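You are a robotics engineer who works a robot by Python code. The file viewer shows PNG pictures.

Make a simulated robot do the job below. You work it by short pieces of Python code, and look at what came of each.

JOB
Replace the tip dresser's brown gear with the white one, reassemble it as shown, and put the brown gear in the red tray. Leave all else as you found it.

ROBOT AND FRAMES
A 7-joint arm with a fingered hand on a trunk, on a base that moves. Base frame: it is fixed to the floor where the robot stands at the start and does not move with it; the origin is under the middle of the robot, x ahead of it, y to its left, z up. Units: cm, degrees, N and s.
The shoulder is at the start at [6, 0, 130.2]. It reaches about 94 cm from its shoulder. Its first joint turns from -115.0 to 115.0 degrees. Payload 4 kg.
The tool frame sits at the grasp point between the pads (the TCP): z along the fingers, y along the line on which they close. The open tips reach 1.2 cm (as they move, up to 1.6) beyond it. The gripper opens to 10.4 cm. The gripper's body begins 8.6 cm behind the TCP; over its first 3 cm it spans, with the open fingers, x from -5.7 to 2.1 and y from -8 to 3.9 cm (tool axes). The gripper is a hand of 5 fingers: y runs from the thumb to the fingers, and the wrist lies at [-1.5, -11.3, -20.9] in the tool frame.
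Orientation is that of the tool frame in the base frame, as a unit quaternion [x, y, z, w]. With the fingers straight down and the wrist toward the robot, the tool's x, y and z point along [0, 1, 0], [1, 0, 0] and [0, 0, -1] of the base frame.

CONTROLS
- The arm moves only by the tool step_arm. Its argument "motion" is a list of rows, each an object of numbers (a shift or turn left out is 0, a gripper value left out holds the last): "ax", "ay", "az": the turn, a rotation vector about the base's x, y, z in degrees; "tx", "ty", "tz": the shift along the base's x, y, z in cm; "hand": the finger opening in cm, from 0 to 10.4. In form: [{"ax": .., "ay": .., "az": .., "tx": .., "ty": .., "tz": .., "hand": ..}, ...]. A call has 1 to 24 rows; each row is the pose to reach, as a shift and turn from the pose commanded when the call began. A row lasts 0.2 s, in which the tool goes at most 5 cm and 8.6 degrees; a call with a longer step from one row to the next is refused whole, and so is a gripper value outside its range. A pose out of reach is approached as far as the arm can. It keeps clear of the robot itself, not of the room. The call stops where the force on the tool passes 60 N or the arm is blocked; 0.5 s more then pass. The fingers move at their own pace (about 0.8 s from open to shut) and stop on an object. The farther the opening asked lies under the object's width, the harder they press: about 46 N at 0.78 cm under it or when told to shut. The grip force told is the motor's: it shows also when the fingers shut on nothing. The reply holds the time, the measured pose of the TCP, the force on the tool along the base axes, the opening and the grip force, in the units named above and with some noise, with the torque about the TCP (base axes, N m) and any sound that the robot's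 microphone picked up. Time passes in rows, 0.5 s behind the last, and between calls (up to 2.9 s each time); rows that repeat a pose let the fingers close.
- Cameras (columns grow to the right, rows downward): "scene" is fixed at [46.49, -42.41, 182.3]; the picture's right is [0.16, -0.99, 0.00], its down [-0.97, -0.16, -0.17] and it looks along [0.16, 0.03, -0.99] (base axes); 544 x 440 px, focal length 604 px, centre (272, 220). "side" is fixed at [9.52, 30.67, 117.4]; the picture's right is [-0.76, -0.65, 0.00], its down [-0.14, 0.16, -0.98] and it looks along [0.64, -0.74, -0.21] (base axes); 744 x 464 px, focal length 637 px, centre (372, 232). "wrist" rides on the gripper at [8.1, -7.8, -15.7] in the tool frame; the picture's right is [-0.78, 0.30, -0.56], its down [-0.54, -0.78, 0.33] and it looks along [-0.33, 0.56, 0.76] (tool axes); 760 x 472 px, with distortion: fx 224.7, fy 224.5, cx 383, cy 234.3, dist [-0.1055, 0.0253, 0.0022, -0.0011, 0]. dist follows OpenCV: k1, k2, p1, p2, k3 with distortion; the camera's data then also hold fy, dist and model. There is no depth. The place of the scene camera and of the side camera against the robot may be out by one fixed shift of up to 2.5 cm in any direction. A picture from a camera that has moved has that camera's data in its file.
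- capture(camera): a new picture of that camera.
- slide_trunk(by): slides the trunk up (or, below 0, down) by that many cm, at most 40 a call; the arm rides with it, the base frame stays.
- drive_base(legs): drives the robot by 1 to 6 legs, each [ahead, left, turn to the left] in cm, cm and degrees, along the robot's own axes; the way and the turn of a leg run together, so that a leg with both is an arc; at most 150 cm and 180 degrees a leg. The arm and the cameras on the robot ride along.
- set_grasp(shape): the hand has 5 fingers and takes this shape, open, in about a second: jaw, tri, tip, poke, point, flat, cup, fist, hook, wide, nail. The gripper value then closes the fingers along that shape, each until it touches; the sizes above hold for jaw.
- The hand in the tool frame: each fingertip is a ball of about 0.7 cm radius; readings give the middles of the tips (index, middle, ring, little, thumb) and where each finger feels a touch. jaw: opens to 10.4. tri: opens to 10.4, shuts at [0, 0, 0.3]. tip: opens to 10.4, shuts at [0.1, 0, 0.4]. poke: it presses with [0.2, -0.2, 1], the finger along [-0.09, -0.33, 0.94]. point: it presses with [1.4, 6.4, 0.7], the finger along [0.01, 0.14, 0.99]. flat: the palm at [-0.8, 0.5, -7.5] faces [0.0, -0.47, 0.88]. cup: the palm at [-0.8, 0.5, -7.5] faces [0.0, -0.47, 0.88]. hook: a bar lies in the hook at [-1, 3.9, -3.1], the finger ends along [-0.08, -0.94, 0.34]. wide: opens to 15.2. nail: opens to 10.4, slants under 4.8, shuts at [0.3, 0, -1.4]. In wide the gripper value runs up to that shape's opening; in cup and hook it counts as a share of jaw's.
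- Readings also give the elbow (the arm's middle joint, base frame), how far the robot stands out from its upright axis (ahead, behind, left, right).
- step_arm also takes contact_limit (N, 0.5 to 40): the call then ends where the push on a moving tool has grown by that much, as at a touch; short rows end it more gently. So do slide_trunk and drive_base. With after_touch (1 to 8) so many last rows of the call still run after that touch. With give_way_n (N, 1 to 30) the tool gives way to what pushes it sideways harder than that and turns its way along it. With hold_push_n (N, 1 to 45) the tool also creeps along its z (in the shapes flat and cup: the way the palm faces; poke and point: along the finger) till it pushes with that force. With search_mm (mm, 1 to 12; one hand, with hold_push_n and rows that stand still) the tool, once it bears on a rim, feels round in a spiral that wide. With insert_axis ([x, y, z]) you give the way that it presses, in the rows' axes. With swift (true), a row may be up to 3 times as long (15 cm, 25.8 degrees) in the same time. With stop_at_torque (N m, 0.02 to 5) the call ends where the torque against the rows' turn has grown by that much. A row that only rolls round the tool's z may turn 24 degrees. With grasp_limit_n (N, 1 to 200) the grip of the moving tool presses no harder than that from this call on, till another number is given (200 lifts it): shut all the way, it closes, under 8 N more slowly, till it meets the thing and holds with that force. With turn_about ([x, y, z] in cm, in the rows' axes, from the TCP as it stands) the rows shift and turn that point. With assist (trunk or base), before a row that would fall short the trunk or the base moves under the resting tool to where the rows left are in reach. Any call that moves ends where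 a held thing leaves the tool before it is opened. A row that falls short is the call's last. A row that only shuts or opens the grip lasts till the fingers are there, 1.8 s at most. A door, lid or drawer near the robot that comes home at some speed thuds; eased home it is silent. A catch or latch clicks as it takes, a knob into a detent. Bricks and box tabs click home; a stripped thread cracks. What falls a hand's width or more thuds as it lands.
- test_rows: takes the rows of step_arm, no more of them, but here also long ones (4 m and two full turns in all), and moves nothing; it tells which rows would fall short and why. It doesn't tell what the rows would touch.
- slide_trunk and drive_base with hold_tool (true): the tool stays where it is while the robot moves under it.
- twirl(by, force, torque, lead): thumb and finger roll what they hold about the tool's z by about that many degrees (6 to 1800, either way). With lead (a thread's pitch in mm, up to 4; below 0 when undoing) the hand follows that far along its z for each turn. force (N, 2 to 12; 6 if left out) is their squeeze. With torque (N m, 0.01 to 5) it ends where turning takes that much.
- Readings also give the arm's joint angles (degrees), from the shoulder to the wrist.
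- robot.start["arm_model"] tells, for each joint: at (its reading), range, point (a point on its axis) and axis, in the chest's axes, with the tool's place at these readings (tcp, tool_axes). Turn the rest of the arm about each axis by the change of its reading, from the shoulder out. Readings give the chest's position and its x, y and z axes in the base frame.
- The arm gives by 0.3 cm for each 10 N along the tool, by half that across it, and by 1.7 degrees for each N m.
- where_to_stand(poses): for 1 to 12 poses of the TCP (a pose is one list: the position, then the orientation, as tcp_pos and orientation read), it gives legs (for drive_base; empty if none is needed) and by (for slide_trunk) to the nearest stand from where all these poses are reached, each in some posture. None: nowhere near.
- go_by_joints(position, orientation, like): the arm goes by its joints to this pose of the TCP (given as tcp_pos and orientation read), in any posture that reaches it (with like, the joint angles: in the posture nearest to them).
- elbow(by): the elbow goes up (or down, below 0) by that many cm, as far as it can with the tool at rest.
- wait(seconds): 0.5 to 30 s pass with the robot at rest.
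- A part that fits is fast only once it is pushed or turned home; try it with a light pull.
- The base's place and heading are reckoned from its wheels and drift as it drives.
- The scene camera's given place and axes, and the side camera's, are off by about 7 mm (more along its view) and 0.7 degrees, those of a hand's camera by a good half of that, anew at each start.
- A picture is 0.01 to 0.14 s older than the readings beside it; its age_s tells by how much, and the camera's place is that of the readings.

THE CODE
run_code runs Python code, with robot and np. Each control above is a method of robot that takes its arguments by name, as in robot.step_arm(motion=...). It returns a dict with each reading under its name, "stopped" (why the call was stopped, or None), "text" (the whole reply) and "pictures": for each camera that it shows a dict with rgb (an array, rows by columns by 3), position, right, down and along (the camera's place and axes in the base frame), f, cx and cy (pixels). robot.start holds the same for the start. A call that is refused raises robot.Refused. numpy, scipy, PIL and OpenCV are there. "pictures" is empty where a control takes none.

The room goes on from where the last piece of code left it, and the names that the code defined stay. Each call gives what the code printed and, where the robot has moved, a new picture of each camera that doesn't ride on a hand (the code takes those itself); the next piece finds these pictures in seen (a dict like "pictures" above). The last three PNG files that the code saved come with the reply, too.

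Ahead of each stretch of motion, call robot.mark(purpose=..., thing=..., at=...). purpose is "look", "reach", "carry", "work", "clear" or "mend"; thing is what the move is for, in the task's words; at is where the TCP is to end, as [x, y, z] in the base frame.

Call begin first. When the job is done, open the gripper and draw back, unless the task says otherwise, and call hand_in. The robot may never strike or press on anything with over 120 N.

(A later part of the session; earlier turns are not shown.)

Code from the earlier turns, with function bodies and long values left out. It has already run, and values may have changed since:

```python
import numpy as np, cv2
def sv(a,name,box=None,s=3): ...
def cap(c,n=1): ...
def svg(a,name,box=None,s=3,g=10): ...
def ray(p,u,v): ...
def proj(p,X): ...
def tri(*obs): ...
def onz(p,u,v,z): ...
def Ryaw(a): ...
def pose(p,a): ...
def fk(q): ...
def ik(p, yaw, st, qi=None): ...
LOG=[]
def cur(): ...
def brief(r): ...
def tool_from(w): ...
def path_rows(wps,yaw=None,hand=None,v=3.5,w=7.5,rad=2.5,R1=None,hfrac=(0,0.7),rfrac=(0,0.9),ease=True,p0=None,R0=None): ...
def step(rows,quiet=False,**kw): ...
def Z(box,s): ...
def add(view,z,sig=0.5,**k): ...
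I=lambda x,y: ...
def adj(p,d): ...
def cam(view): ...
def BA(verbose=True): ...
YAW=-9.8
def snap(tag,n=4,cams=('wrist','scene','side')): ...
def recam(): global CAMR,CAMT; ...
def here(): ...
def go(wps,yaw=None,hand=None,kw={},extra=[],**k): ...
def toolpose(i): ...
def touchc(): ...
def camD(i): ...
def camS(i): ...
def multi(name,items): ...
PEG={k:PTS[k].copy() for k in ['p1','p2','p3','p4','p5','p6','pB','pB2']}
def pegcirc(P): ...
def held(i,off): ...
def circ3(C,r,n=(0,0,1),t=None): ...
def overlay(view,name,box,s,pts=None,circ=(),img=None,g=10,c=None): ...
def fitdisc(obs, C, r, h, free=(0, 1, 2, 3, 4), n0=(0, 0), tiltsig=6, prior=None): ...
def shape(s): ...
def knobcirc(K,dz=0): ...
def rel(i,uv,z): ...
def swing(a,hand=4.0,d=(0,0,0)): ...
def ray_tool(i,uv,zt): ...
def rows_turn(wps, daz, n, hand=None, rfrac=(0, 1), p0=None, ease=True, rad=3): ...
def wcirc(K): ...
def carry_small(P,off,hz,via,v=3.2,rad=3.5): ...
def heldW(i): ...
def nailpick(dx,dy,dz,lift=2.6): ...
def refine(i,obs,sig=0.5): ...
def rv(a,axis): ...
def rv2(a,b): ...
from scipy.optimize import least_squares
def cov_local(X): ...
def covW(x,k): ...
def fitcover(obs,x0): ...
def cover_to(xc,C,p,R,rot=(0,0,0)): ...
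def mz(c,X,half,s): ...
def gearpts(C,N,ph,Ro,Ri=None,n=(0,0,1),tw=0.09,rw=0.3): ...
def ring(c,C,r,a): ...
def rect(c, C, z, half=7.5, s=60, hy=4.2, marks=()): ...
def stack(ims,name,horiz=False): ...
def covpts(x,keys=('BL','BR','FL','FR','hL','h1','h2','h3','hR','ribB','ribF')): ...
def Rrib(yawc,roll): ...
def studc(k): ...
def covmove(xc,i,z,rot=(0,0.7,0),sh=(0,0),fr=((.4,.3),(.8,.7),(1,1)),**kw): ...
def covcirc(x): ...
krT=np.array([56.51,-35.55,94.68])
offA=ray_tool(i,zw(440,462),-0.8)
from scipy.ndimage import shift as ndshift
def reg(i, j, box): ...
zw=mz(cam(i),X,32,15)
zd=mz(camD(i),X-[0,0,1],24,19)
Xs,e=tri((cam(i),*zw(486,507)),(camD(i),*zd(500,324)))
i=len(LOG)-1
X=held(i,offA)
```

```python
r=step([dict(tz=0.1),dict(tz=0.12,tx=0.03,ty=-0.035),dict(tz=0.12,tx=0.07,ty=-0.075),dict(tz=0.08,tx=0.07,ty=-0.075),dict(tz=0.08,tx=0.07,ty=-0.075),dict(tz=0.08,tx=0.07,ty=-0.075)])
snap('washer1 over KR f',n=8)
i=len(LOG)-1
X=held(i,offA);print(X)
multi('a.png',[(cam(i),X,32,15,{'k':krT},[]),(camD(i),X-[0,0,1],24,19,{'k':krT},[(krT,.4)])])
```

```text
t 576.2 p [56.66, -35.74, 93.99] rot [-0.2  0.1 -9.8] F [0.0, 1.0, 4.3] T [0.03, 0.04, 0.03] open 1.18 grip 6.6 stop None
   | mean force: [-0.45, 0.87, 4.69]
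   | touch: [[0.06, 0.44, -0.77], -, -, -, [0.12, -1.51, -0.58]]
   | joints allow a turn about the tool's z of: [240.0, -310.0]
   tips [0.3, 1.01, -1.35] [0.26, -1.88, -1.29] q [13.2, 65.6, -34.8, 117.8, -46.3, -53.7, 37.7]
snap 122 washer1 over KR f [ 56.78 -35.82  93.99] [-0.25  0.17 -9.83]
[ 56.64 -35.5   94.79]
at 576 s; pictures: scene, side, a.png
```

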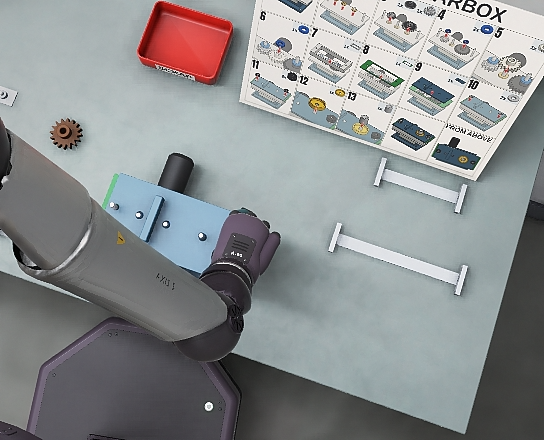

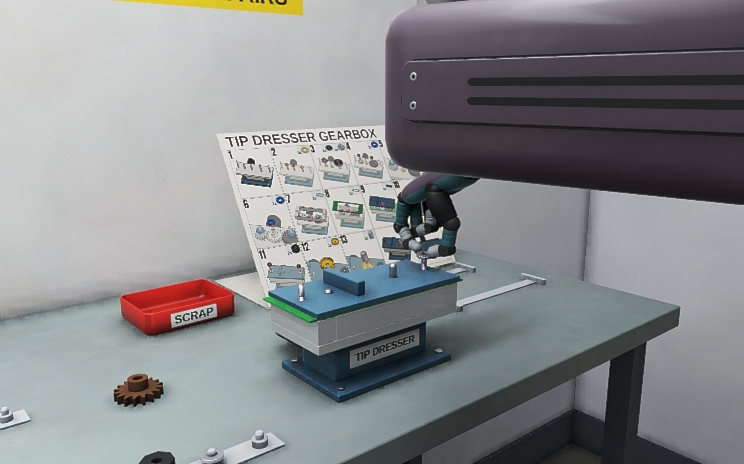

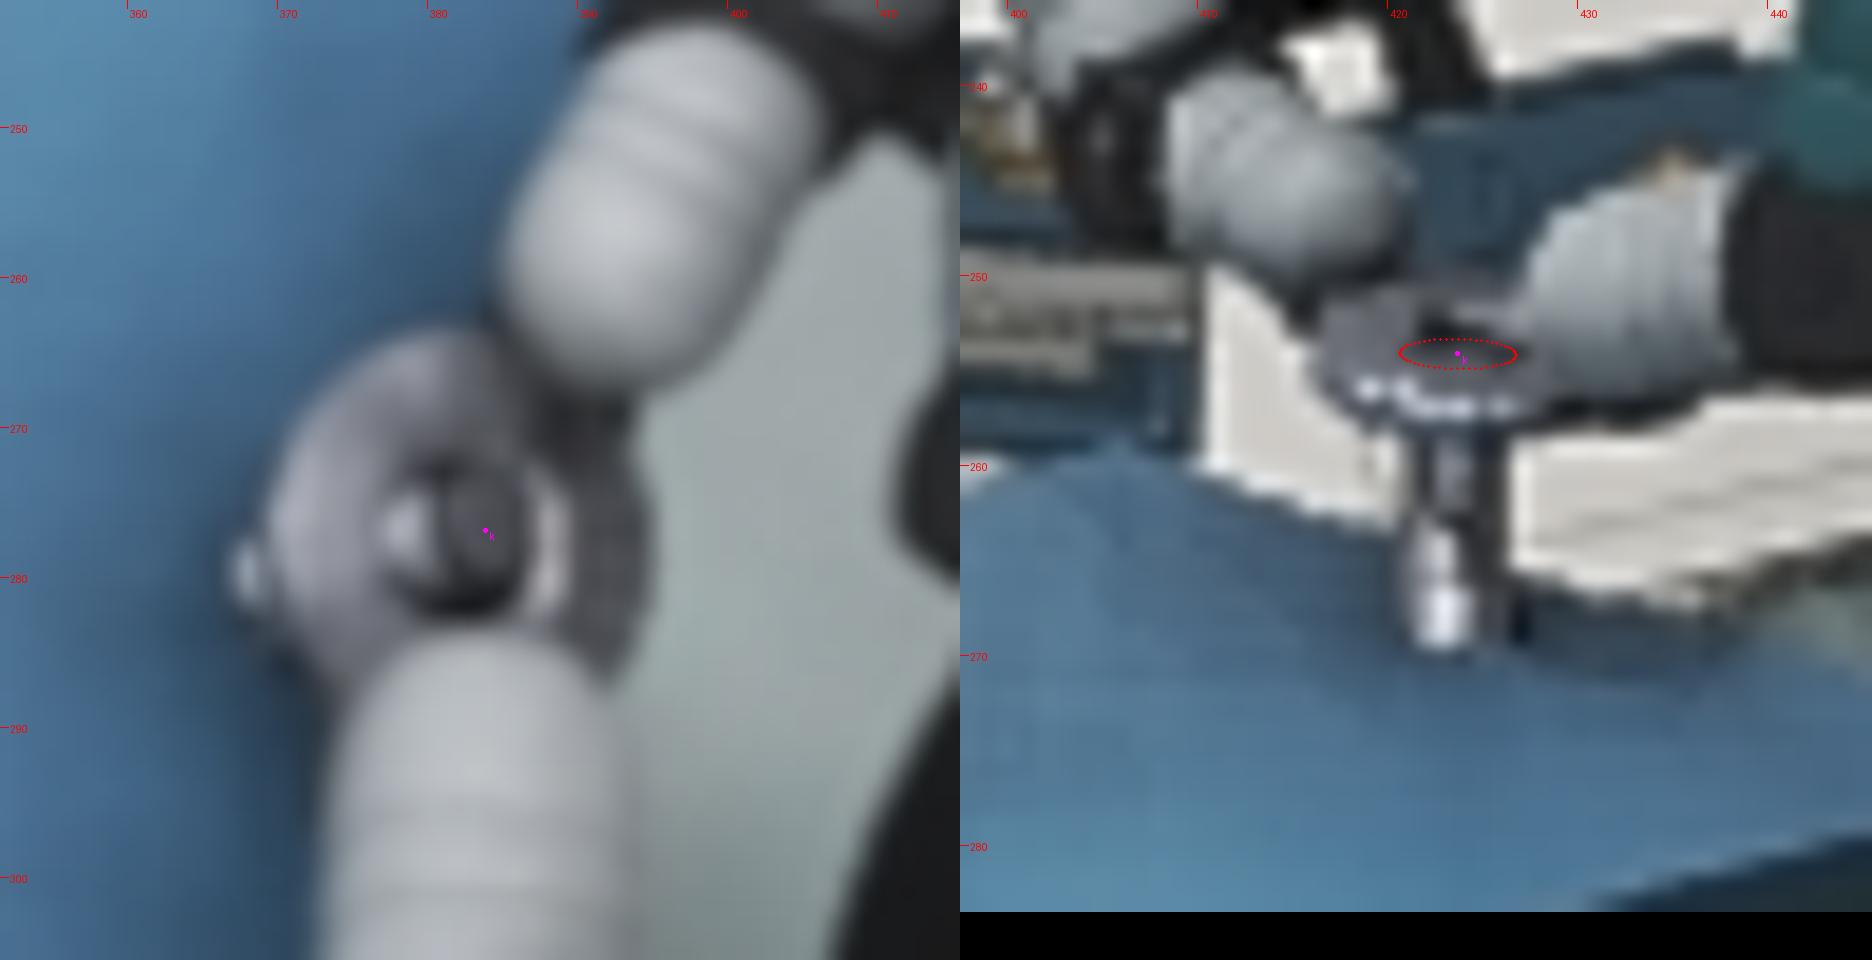

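```python
r=step([dict(tz=0.08,ty=-0.04),dict(tz=0.1,ty=-0.1,tx=-0.02),dict(tz=0.1,ty=-0.17,tx=-0.04),dict(tz=0.08,ty=-0.17,tx=-0.04),dict(tz=0.08,ty=-0.17,tx=-0.04),dict(tz=0.08,ty=-0.17,tx=-0.04)])
snap('washer1 over KR g',n=8)
i=len(LOG)-1
X=held(i,offA);print(X)
multi('a.png',[(cam(i),X,32,15,{'k':krT},[]),(camD(i),X-[0,0,1],24,19,{'k':krT},[(krT,.4)])])
```

```text
t 577.8 p [56.66, -36.03, 94.01] rot [-0.2  0.2 -9.8] F [1.0, 1.5, 3.5] T [0.03, 0.04, -0.01] open 1.13 grip 6.6 stop None
   | mean force: [1.57, 1.61, 1.97]
   | touch: [[0.25, 0.6, -0.85], -, -, -, [0.05, -1.47, -0.58]]
   | joints allow a turn about the tool's z of: [240.0, -310.0]
   tips [0.29, 1.06, -1.26] [0.25, -1.94, -1.42] q [13.6, 65.6, -34.9, 117.6, -46.7, -53.7, 37.9]
snap 123 washer1 over KR g [ 56.75 -35.98  94.04] [-0.13  0.18 -9.89]
[ 56.61 -35.66  94.84]
at 578 s; pictures: scene, side, a.png
```

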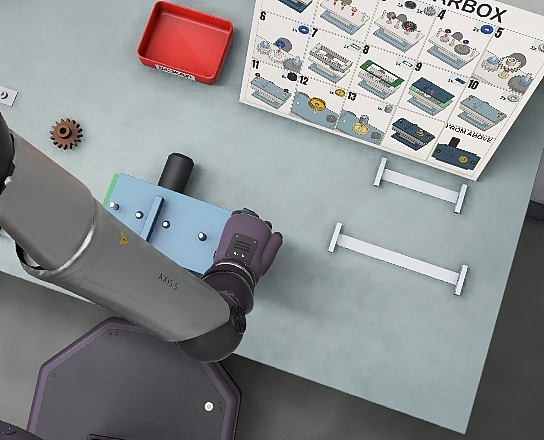

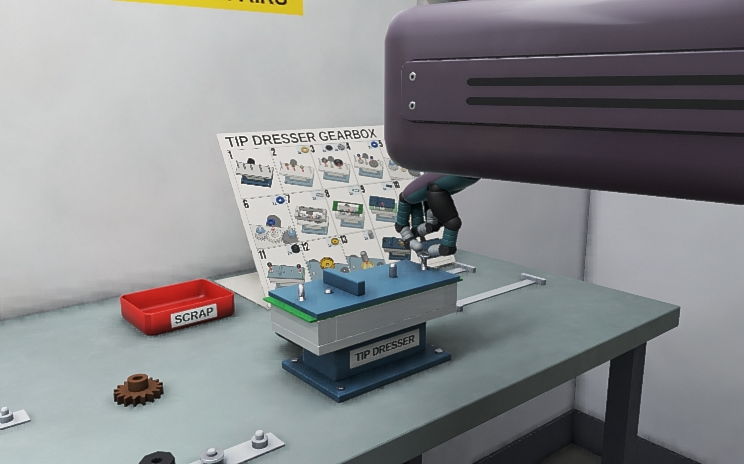

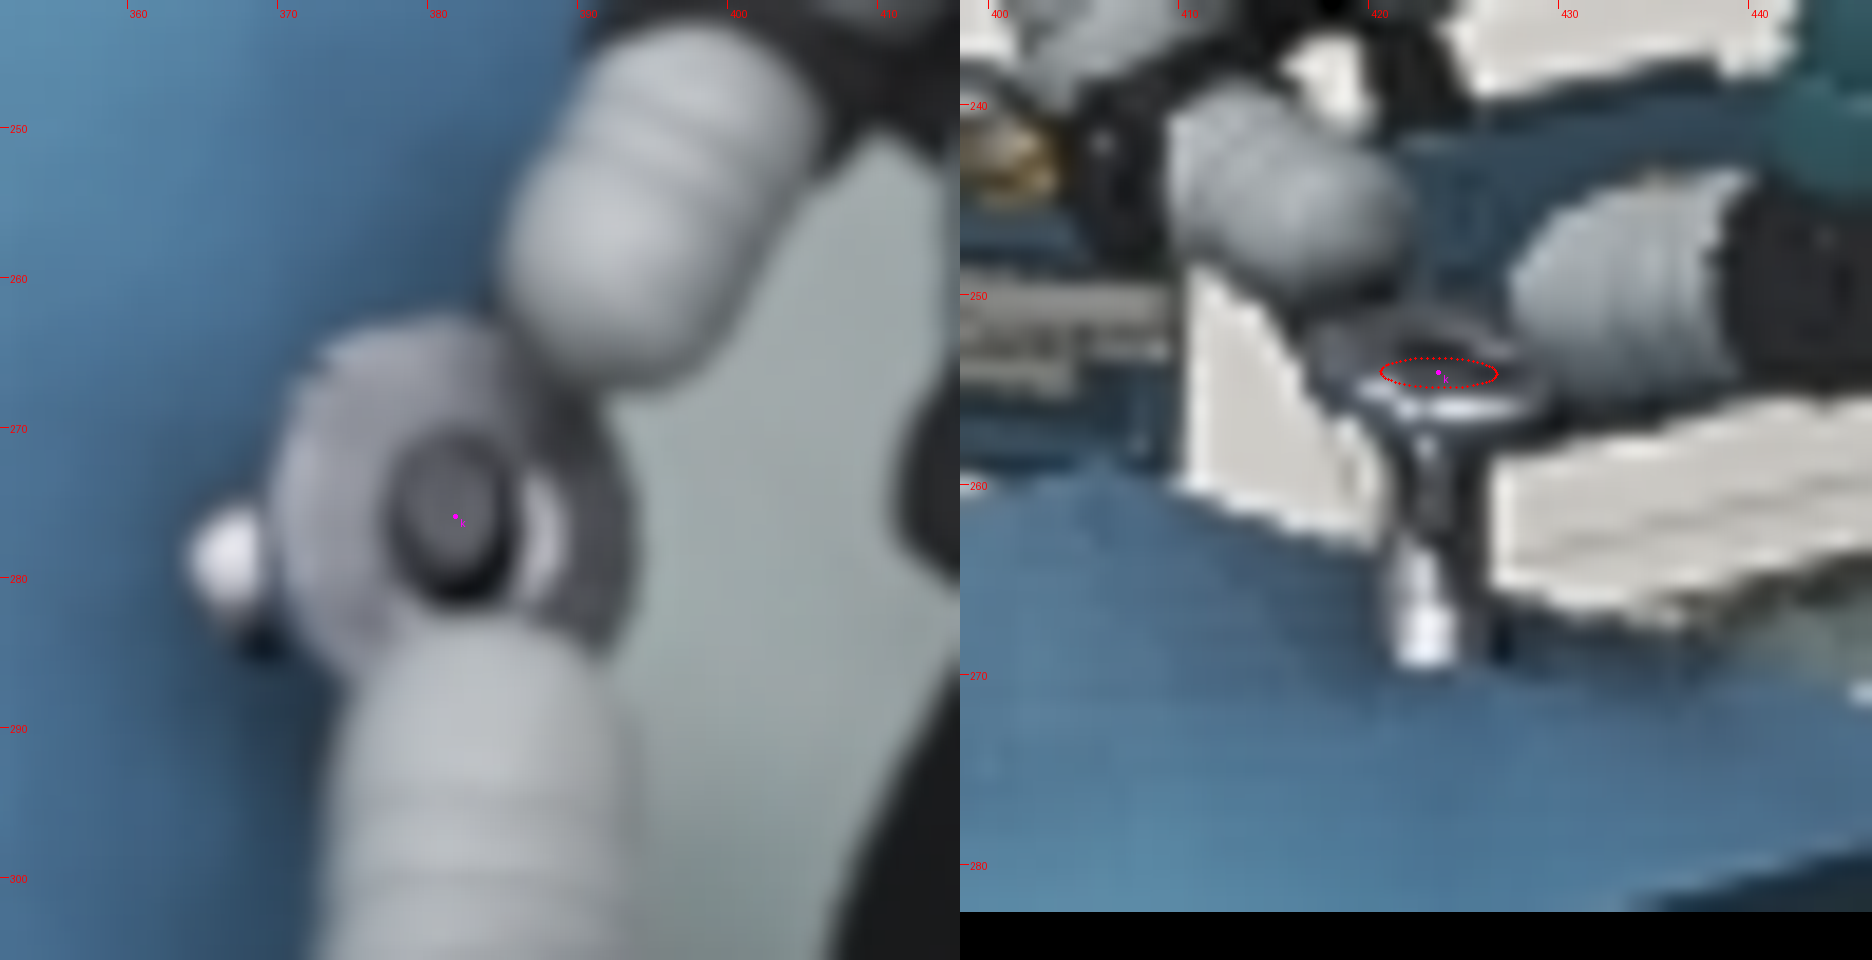

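```python
r=step([dict(tx=0.05,ty=0.02),dict(tx=0.1,ty=0.04)]+[dict(tx=0.13,ty=0.05)]*5,hold_push_n=2.5)
snap('washer1 over KR h',n=8)
i=len(LOG)-1
X=held(i,offA);print(X)
multi('a.png',[(cam(i),X,32,15,{'k':krT},[]),(camD(i),krT,24,19,{'k':krT},[(krT,.4)])])
```

```text
t 579.4 p [56.62, -36.08, 93.8] rot [-0.2  0.2 -9.8] F [-0.1, 0.1, -0.2] T [0.0, 0.01, -0.01] open 1.1 grip 6.4 stop None
   | mean force: [0.12, 0.43, 0.33]
   | touch: [[0.1, 0.61, -0.71], -, -, -, [0.16, -1.38, -0.6]]
   | joints allow a turn about the tool's z of: [240.0, -310.0]
   tips [0.29, 1.06, -1.26] [0.18, -1.82, -1.46] q [13.6, 65.9, -34.7, 117.3, -46.6, -53.6, 37.8]
snap 124 washer1 over KR h [ 56.79 -36.2   93.81] [-0.2   0.22 -9.93]
[ 56.65 -35.89  94.61]
at 579 s; pictures: scene, side, a.png
```

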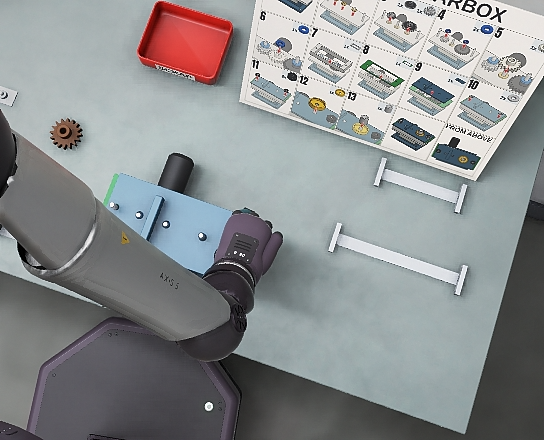

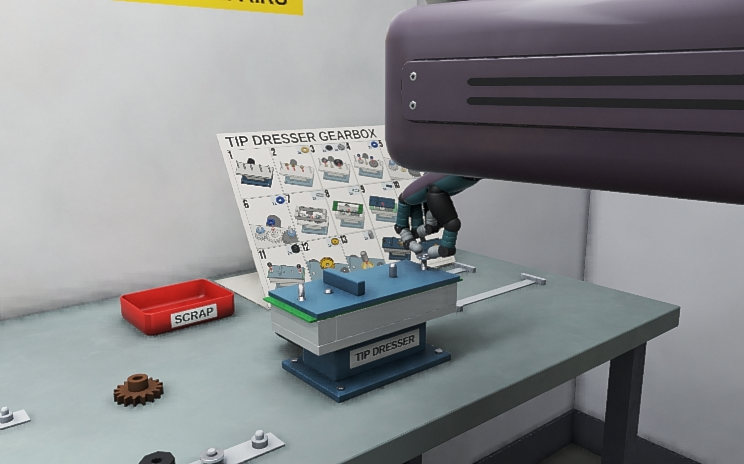

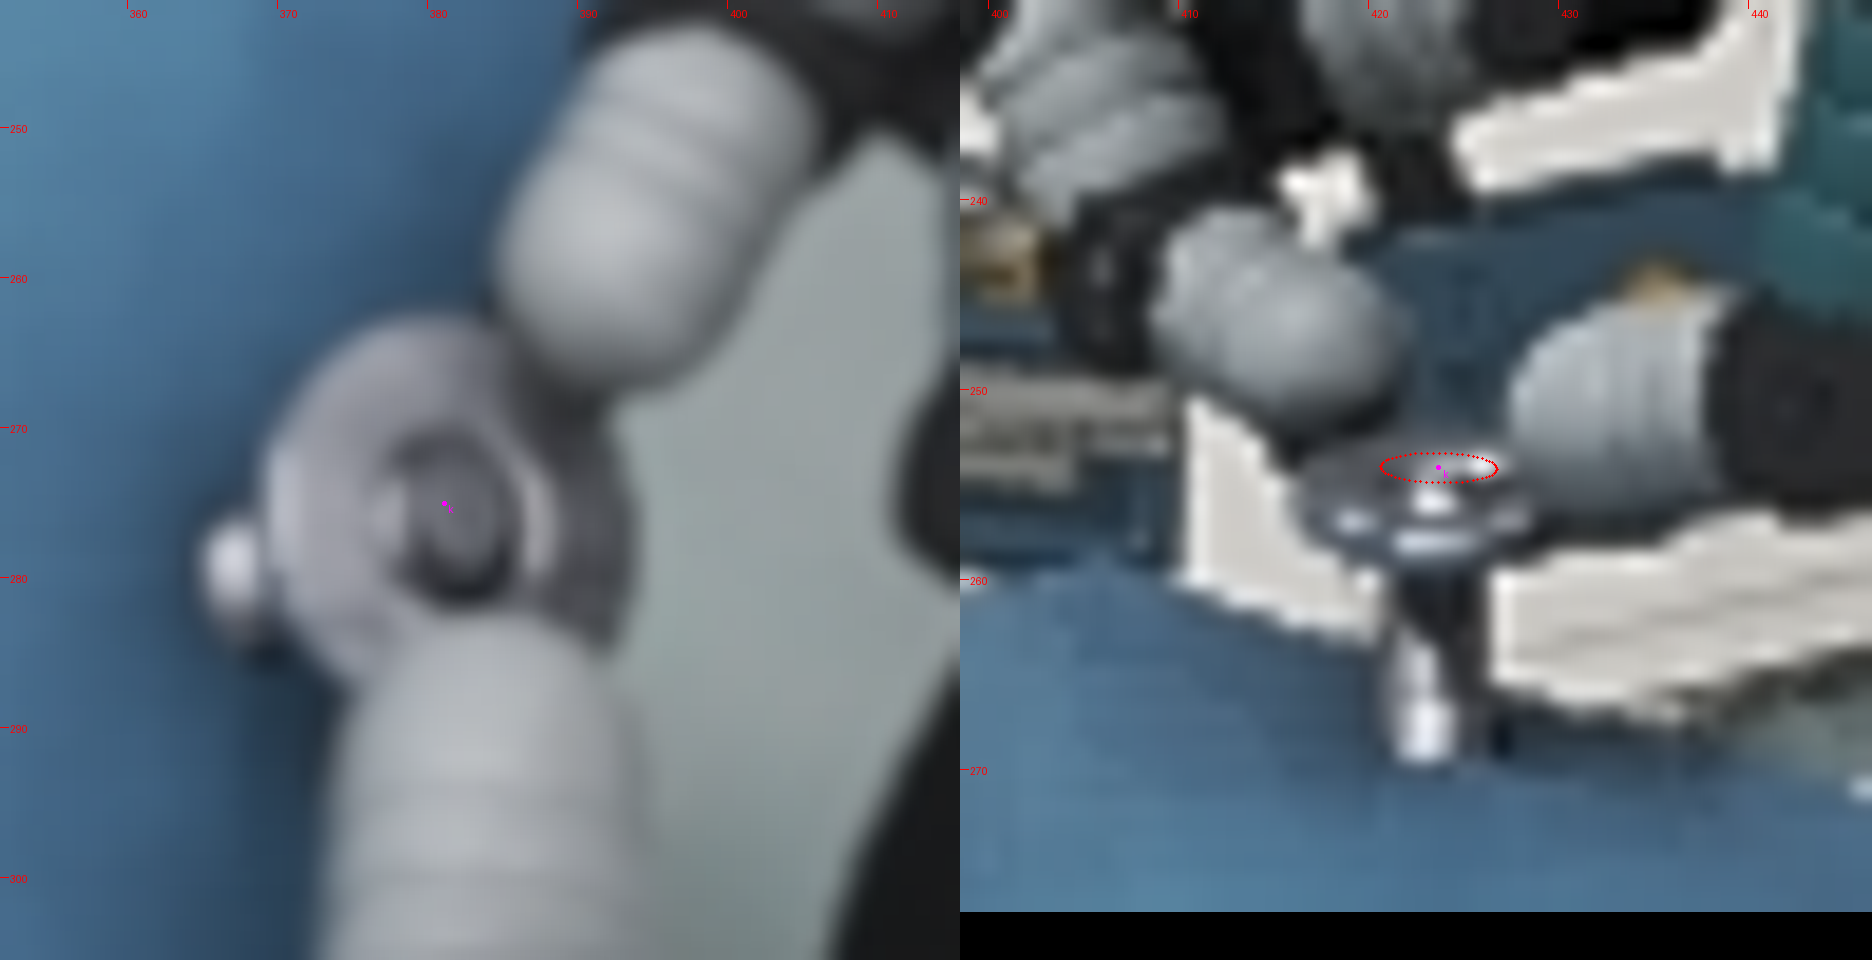

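```python
r=step([dict(tz=z,ty=0.04*min(1,-z/0.4)) for z in (-.15,-.35,-.6,-.9,-1.2,-1.45,-1.65)],contact_limit=3)
snap('washer1 down',n=8)
i=len(LOG)-1
X=held(i,offA);print(X)
multi('a.png',[(cam(i),X,40,12,{'k':krT},[]),(camD(i),krT-[0,0,1],24,19,{'k':krT},[(krT,.4),(krT-[0,0,1.73],1.125)])])
```

```text
t 581.7 p [56.75, -36.12, 92.23] rot [-0.2  0.2 -9.8] F [0.3, 0.1, -0.1] T [-0.01, -0.02, 0.01] open 1.1 grip 6.3 stop stopped in row 7: the force on the tool changed by as much as was asked; the commanded pose now lies on the row's line, as far along as the tool got
   | touch: [[0.09, 0.6, -0.77], -, -, -, [0.12, -1.36, -0.61]]
   | joints allow a turn about the tool's z of: [240.0, -310.0]
   | stopped in row 7: the force on the tool changed by as much as was asked; the commanded pose now lies on the row's line, as far along as the tool got
   tips [0.23, 1.17, -1.19] [0.18, -1.82, -1.46] q [14.2, 68.5, -33.6, 116.0, -44.5, -54.2, 36.6]
snap 125 washer1 down [ 56.84 -36.1   92.31] [-0.25  0.3  -9.9 ]
[ 56.71 -35.78  93.11]
at 582 s; pictures: scene, side, a.png
```

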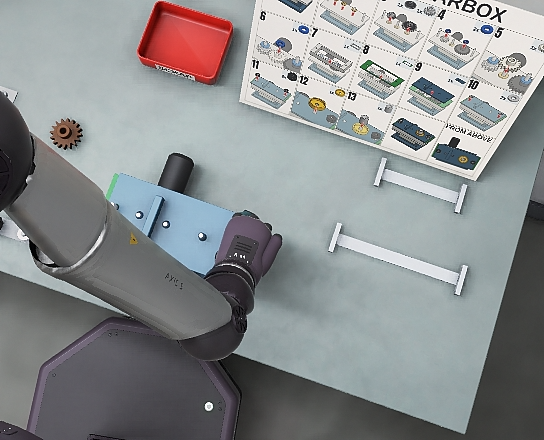

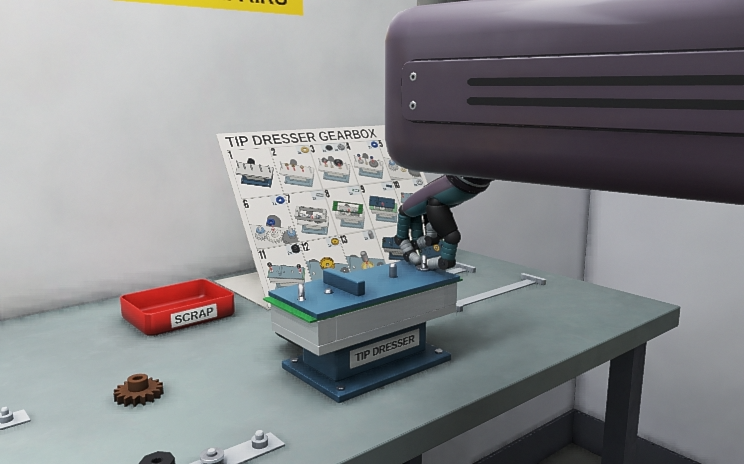

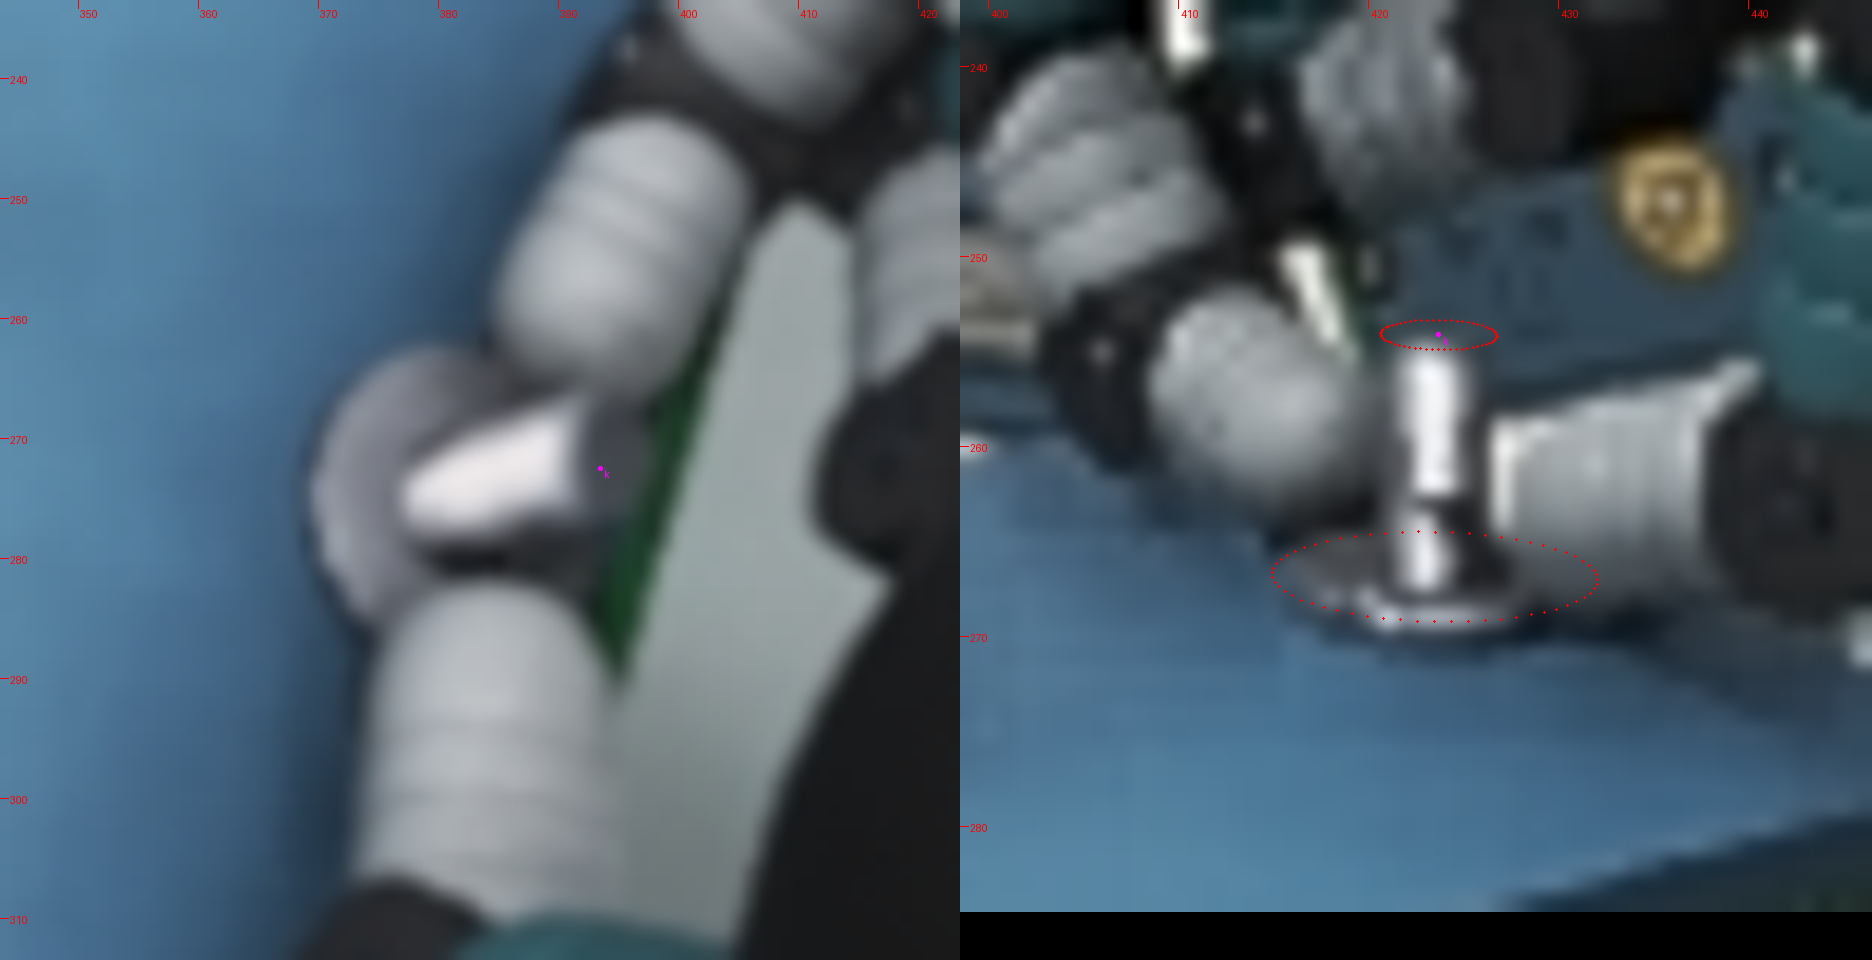

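```python
robot.mark(purpose='clear',thing='right washer',at=[56.7,-36,96])
step([dict(tz=-0.05),dict(tz=-0.05,hand=1.8),dict(tz=0.0,hand=2.6),dict(tz=0.5,hand=3.2)],quiet=True)
W2=PEG['p2']*[1,1,0]+[0,0,83.15];offN=np.array([0.22,-0.15,0])
tW=W2-Ryaw(YAW).apply(offN);tW[2]=82.15
robot.mark(purpose='reach',thing='left washer on its peg',at=[float(v) for v in tW])
p0,R0=here()
r=go([p0+[0,0,4.5],[54.9,-4,97.2],tW+[0,0,6],tW+[0,0,1.5]],YAW,3.25,rad=3.5,v=3.6)
snap('over washer2',n=6)
i=len(LOG)-1
multi('a.png',[(cam(i),W2,45,10,{'p2':PEG['p2']},[(W2,1.125),(PEG['p2'],.4)]),(camD(i),W2+[0,0,1],32,14,{'p2':PEG['p2']},[(W2,1.125),(PEG['p2'],.4)])])
multi('b.png',[(camS(i),krT,20,15,{},[(krT-[0,0,1.73],1.125)]),(camD(i),krT-[0,0,1],20,15,{},[(krT-[0,0,1.73],1.125)])])
```

```text
t 588.4 p [54.68, -0.2, 83.68] rot [-0.3 -0.2 -9.7] F [-0.1, 0.3, 0.3] T [-0.03, 0.03, 0.0] open 3.15 grip 0.2 stop None
   | joints allow a turn about the tool's z of: [30.0, -320.0]
   tips [0.19, 2.35, -1.39] [0.23, -2.46, -1.49] q [-46.3, 79.2, -12.6, 119.7, 26.4, -43.7, 32.8]
snap 126 over washer2 [54.67 -0.14 83.7 ] [-0.16 -0.17 -9.97]
at 588 s; pictures: scene, side, a.png, b.png
```

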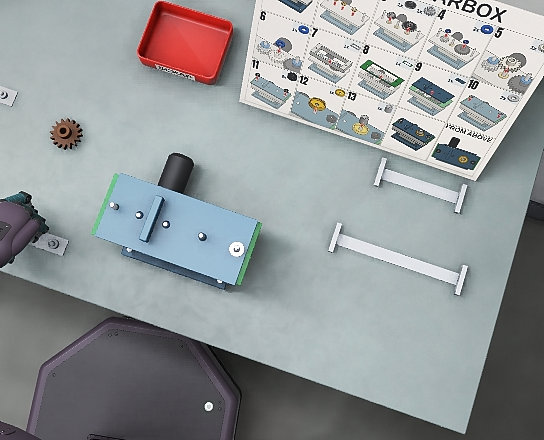

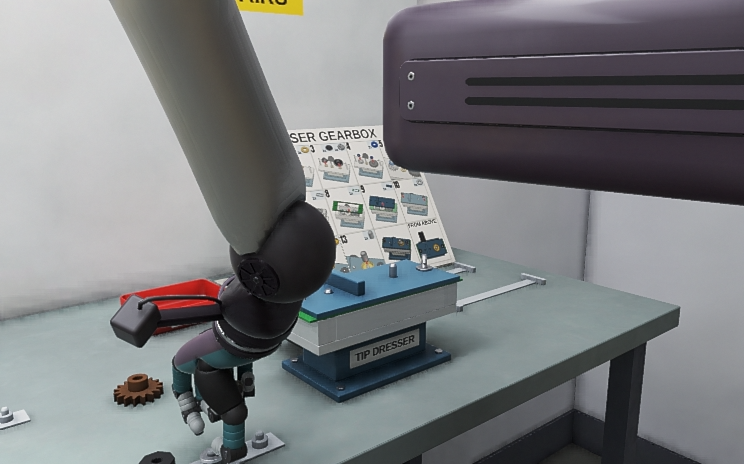

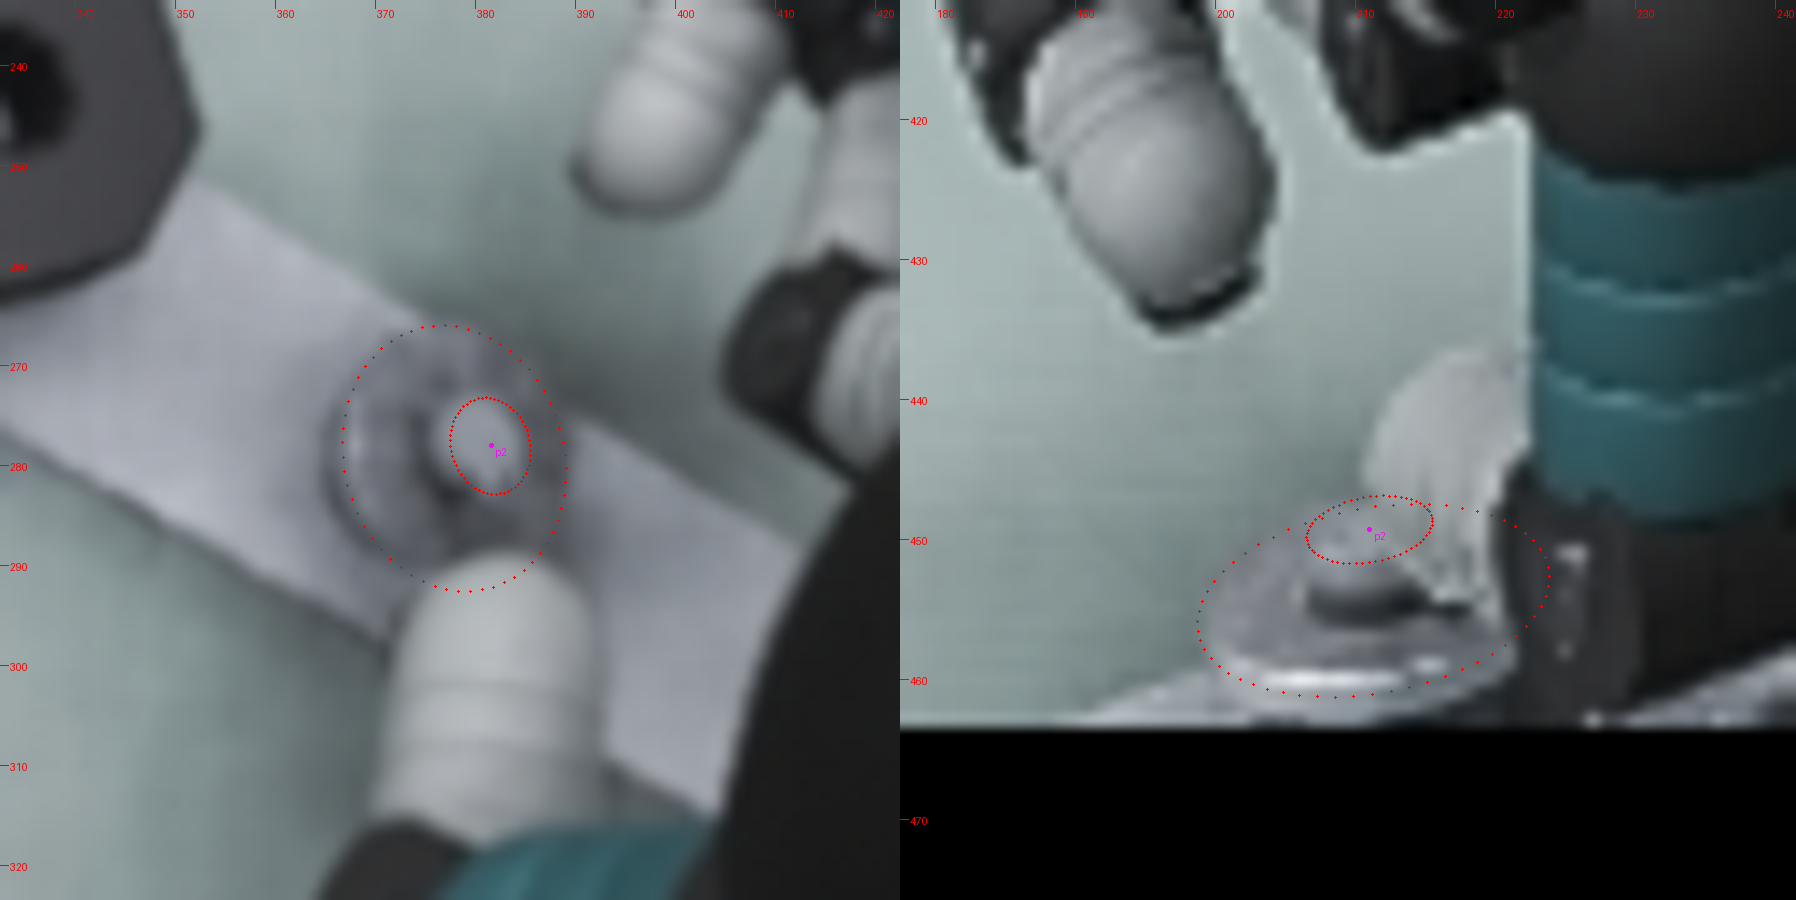

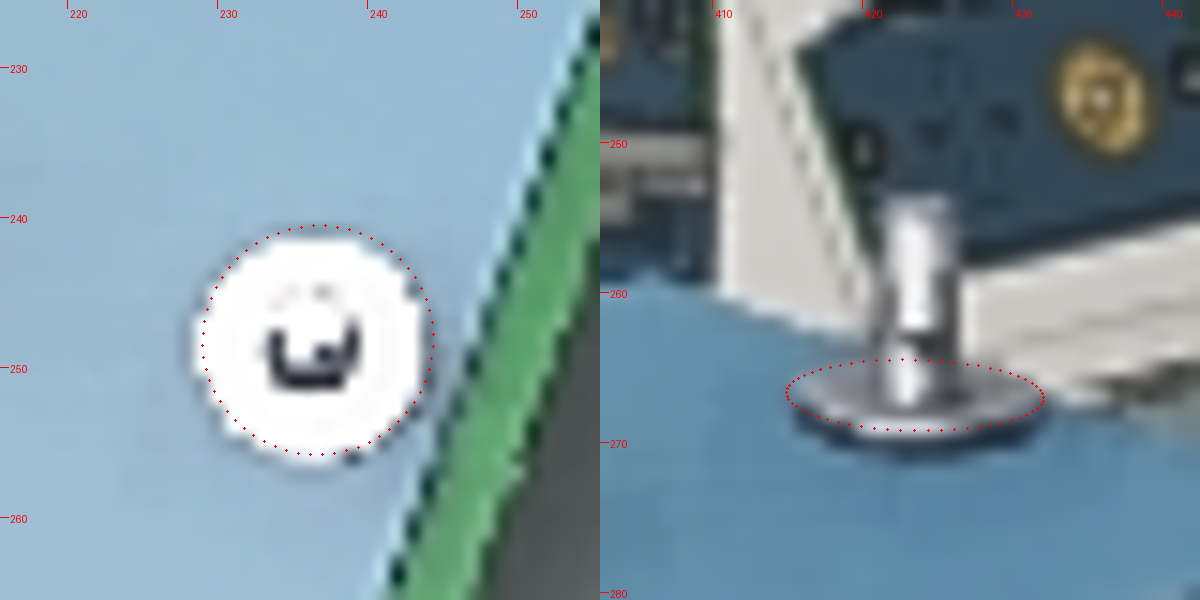

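```python
i=126;zw=mz(cam(i),W2,45,10)
X,o=rel(i,zw(447,452),83.15);print(X,o)
d=Ryaw(YAW).apply((o-np.array([0.18,-0.2,0]))*[1,1,0]);d[2]=82.15-83.69;print(d)
step([dict(tx=d[0]*f,ty=d[1]*f,tz=d[2]*g) for f,g in ((.6,.25),(1,.6),(1,.88),(1,1))])
r=step([dict(hand=2.4),dict(hand=1.6),dict(hand=0),{},{}],grasp_limit_n=6)
snap('washer2 grip')
robot.mark(purpose='carry',thing='washer onto the left stud',at=[59.9,-16.85,92.2])
r=step([dict(tz=0.15),dict(tz=0.35),dict(tz=0.5)])
r=step([dict(hand=0),{},{}],grasp_limit_n=7)
snap('washer2 lift',n=6)
i=len(LOG)-1
X=held(i,[0.2,-0.25,-0.9])
multi('a.png',[(cam(i),X,32,15,{'p2':PEG['p2']},[(X,1.125),(X,.5)]),(camD(i),X,26,17,{'p2':PEG['p2']},[(X,1.125),(X,.5)])])
```

```text
[54.51 -0.02 83.15] [ 0.09 -0.17  0.55]
[ 0.01 -0.09 -1.54]
t 589.5 p [54.71, -0.35, 82.37] rot [-0.3 -0.2 -9.7] F [-0.2, -0.1, 0.2] T [0.01, 0.0, -0.04] open 3.15 grip 0.1 stop None
   | joints allow a turn about the tool's z of: [30.0, -180.0]
   tips [0.19, 2.35, -1.39] [0.23, -2.46, -1.49] q [-45.8, 81.6, -12.2, 117.9, 26.5, -44.4, 33.0]
t 592.0 p [54.67, -0.32, 82.26] rot [-0.4 -0.1 -9.7] F [-2.5, -0.3, 2.1] T [0.0, 0.03, 0.02] open 1.56 grip 5.5 stop None
   | mean force: [-0.73, -0.23, 0.66]
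   | touch: [[-0.06, 0.95, -0.85], -, -, -, [-0.09, -1.13, -0.86]]
   | joints allow a turn about the tool's z of: [30.0, -180.0]
   tips [0.3, 1.52, -1.38] [0.21, -1.62, -1.51] q [-45.9, 81.6, -12.2, 118.0, 26.5, -44.4, 33.0]
snap 127 washer2 grip [54.55 -0.49 82.53] [-0.34 -0.14 -9.85]
t 593.0 p [54.55, -0.43, 82.83] rot [-0.3 -0.2 -9.7] F [-0.5, 0.1, -0.9] T [-0.01, -0.01, 0.0] open 1.54 grip 6.0 stop None
   | touch: [[-0.06, 0.91, -0.77], -, -, -, [-0.13, -1.1, -0.65]]
   | joints allow a turn about the tool's z of: [30.0, -190.0]
   tips [0.31, 1.41, -1.4] [0.21, -1.62, -1.51] q [-46.2, 80.9, -12.5, 118.6, 26.3, -44.3, 33.3]
t 593.7 p [54.52, -0.45, 82.86] rot [-0.3 -0.2 -9.7] F [-2.6, -0.1, -0.4] T [-0.01, -0.02, 0.0] open 1.46 grip 7.6 stop None
   | mean force: [-1.0, -0.43, -0.43]
   | touch: [[-0.09, 0.87, -0.83], -, -, -, [0.0, -1.06, -0.7]]
   | joints allow a turn about the tool's z of: [30.0, -190.0]
   tips [0.27, 1.41, -1.37] [0.23, -1.55, -1.42] q [-46.2, 80.9, -12.5, 118.7, 26.3, -44.3, 33.3]
snap 128 washer2 lift [54.54 -0.51 82.93] [-0.32 -0.2  -9.78]
at 594 s; pictures: scene, side, a.png
```

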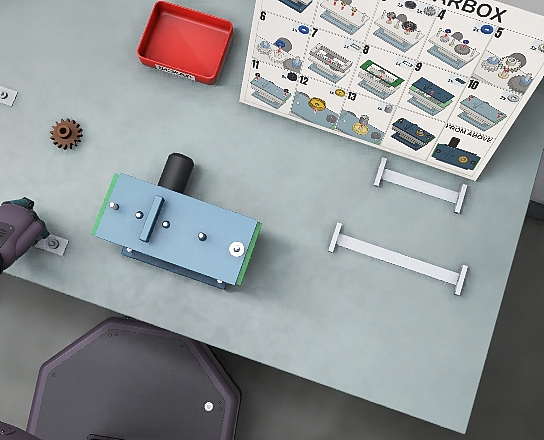

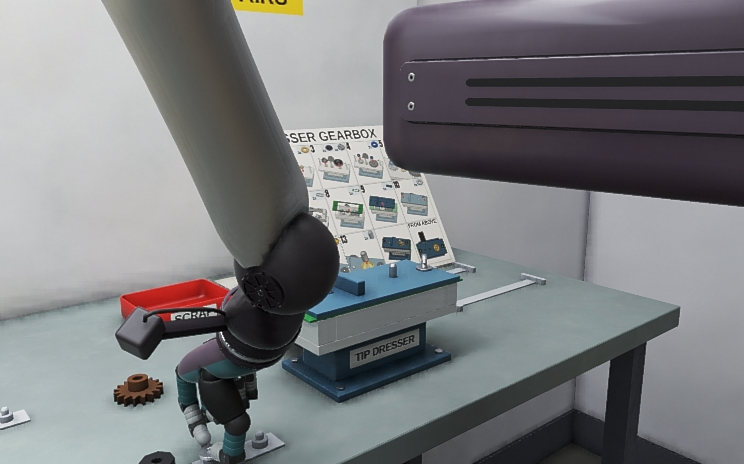

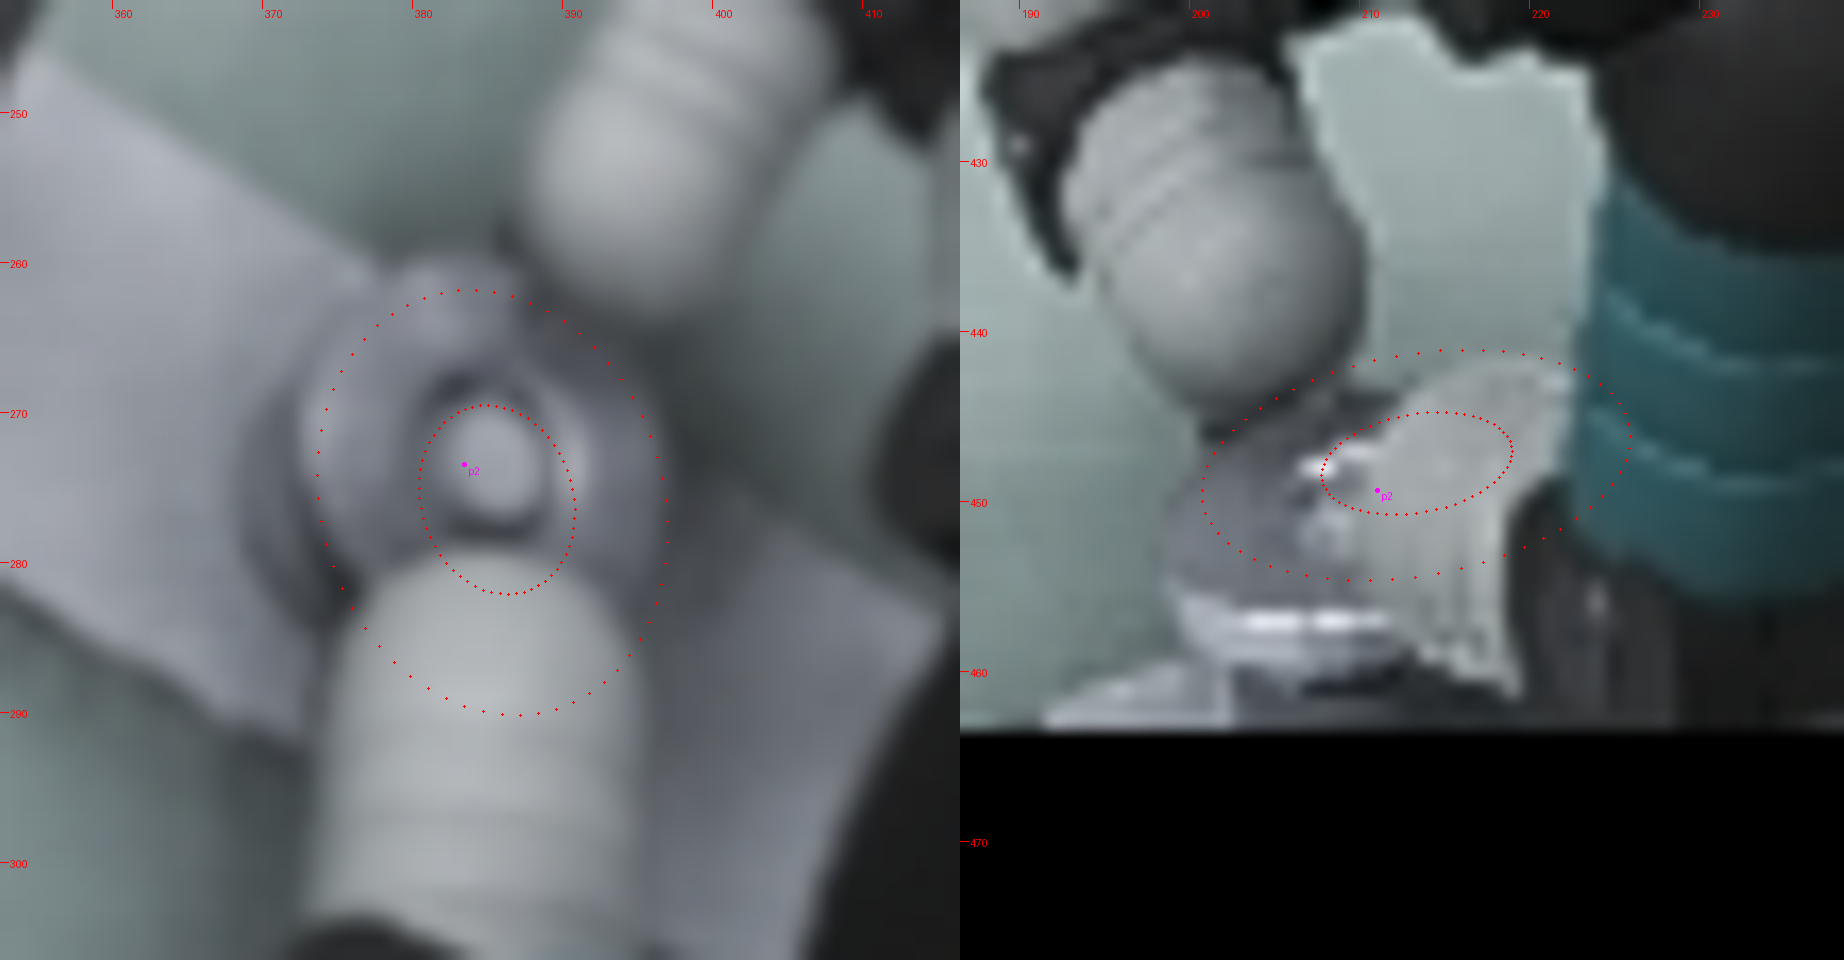

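```python
r=step([dict(tz=0.3),dict(tz=0.7),dict(tz=1.0)])
snap('washer2 clear',n=6)
i=len(LOG)-1
X=held(i,[0.2,-0.1,-0.72])
multi('a.png',[(cam(i),X,32,15,{'p2':PEG['p2']},[(X,1.125),(X,.5)]),(camD(i),X,26,17,{'p2':PEG['p2']},[(X,1.125),(X,.5)])])
```

```text
t 594.8 p [54.62, -0.31, 83.75] rot [-0.4 -0.1 -9.7] F [-0.7, -0.1, -0.5] T [-0.01, 0.01, 0.01] open 1.45 grip 6.8 stop None
   | touch: [[-0.07, 0.97, -0.7], -, -, -, [0.02, -1.07, -0.74]]
   | joints allow a turn about the tool's z of: [30.0, -320.0]
   tips [0.29, 1.61, -1.27] [0.23, -1.55, -1.42] q [-46.2, 79.1, -12.8, 119.9, 26.1, -43.8, 33.1]
snap 129 washer2 clear [54.66 -0.41 83.81] [-0.33 -0.2  -9.84]
at 595 s; pictures: scene, side, a.png
```

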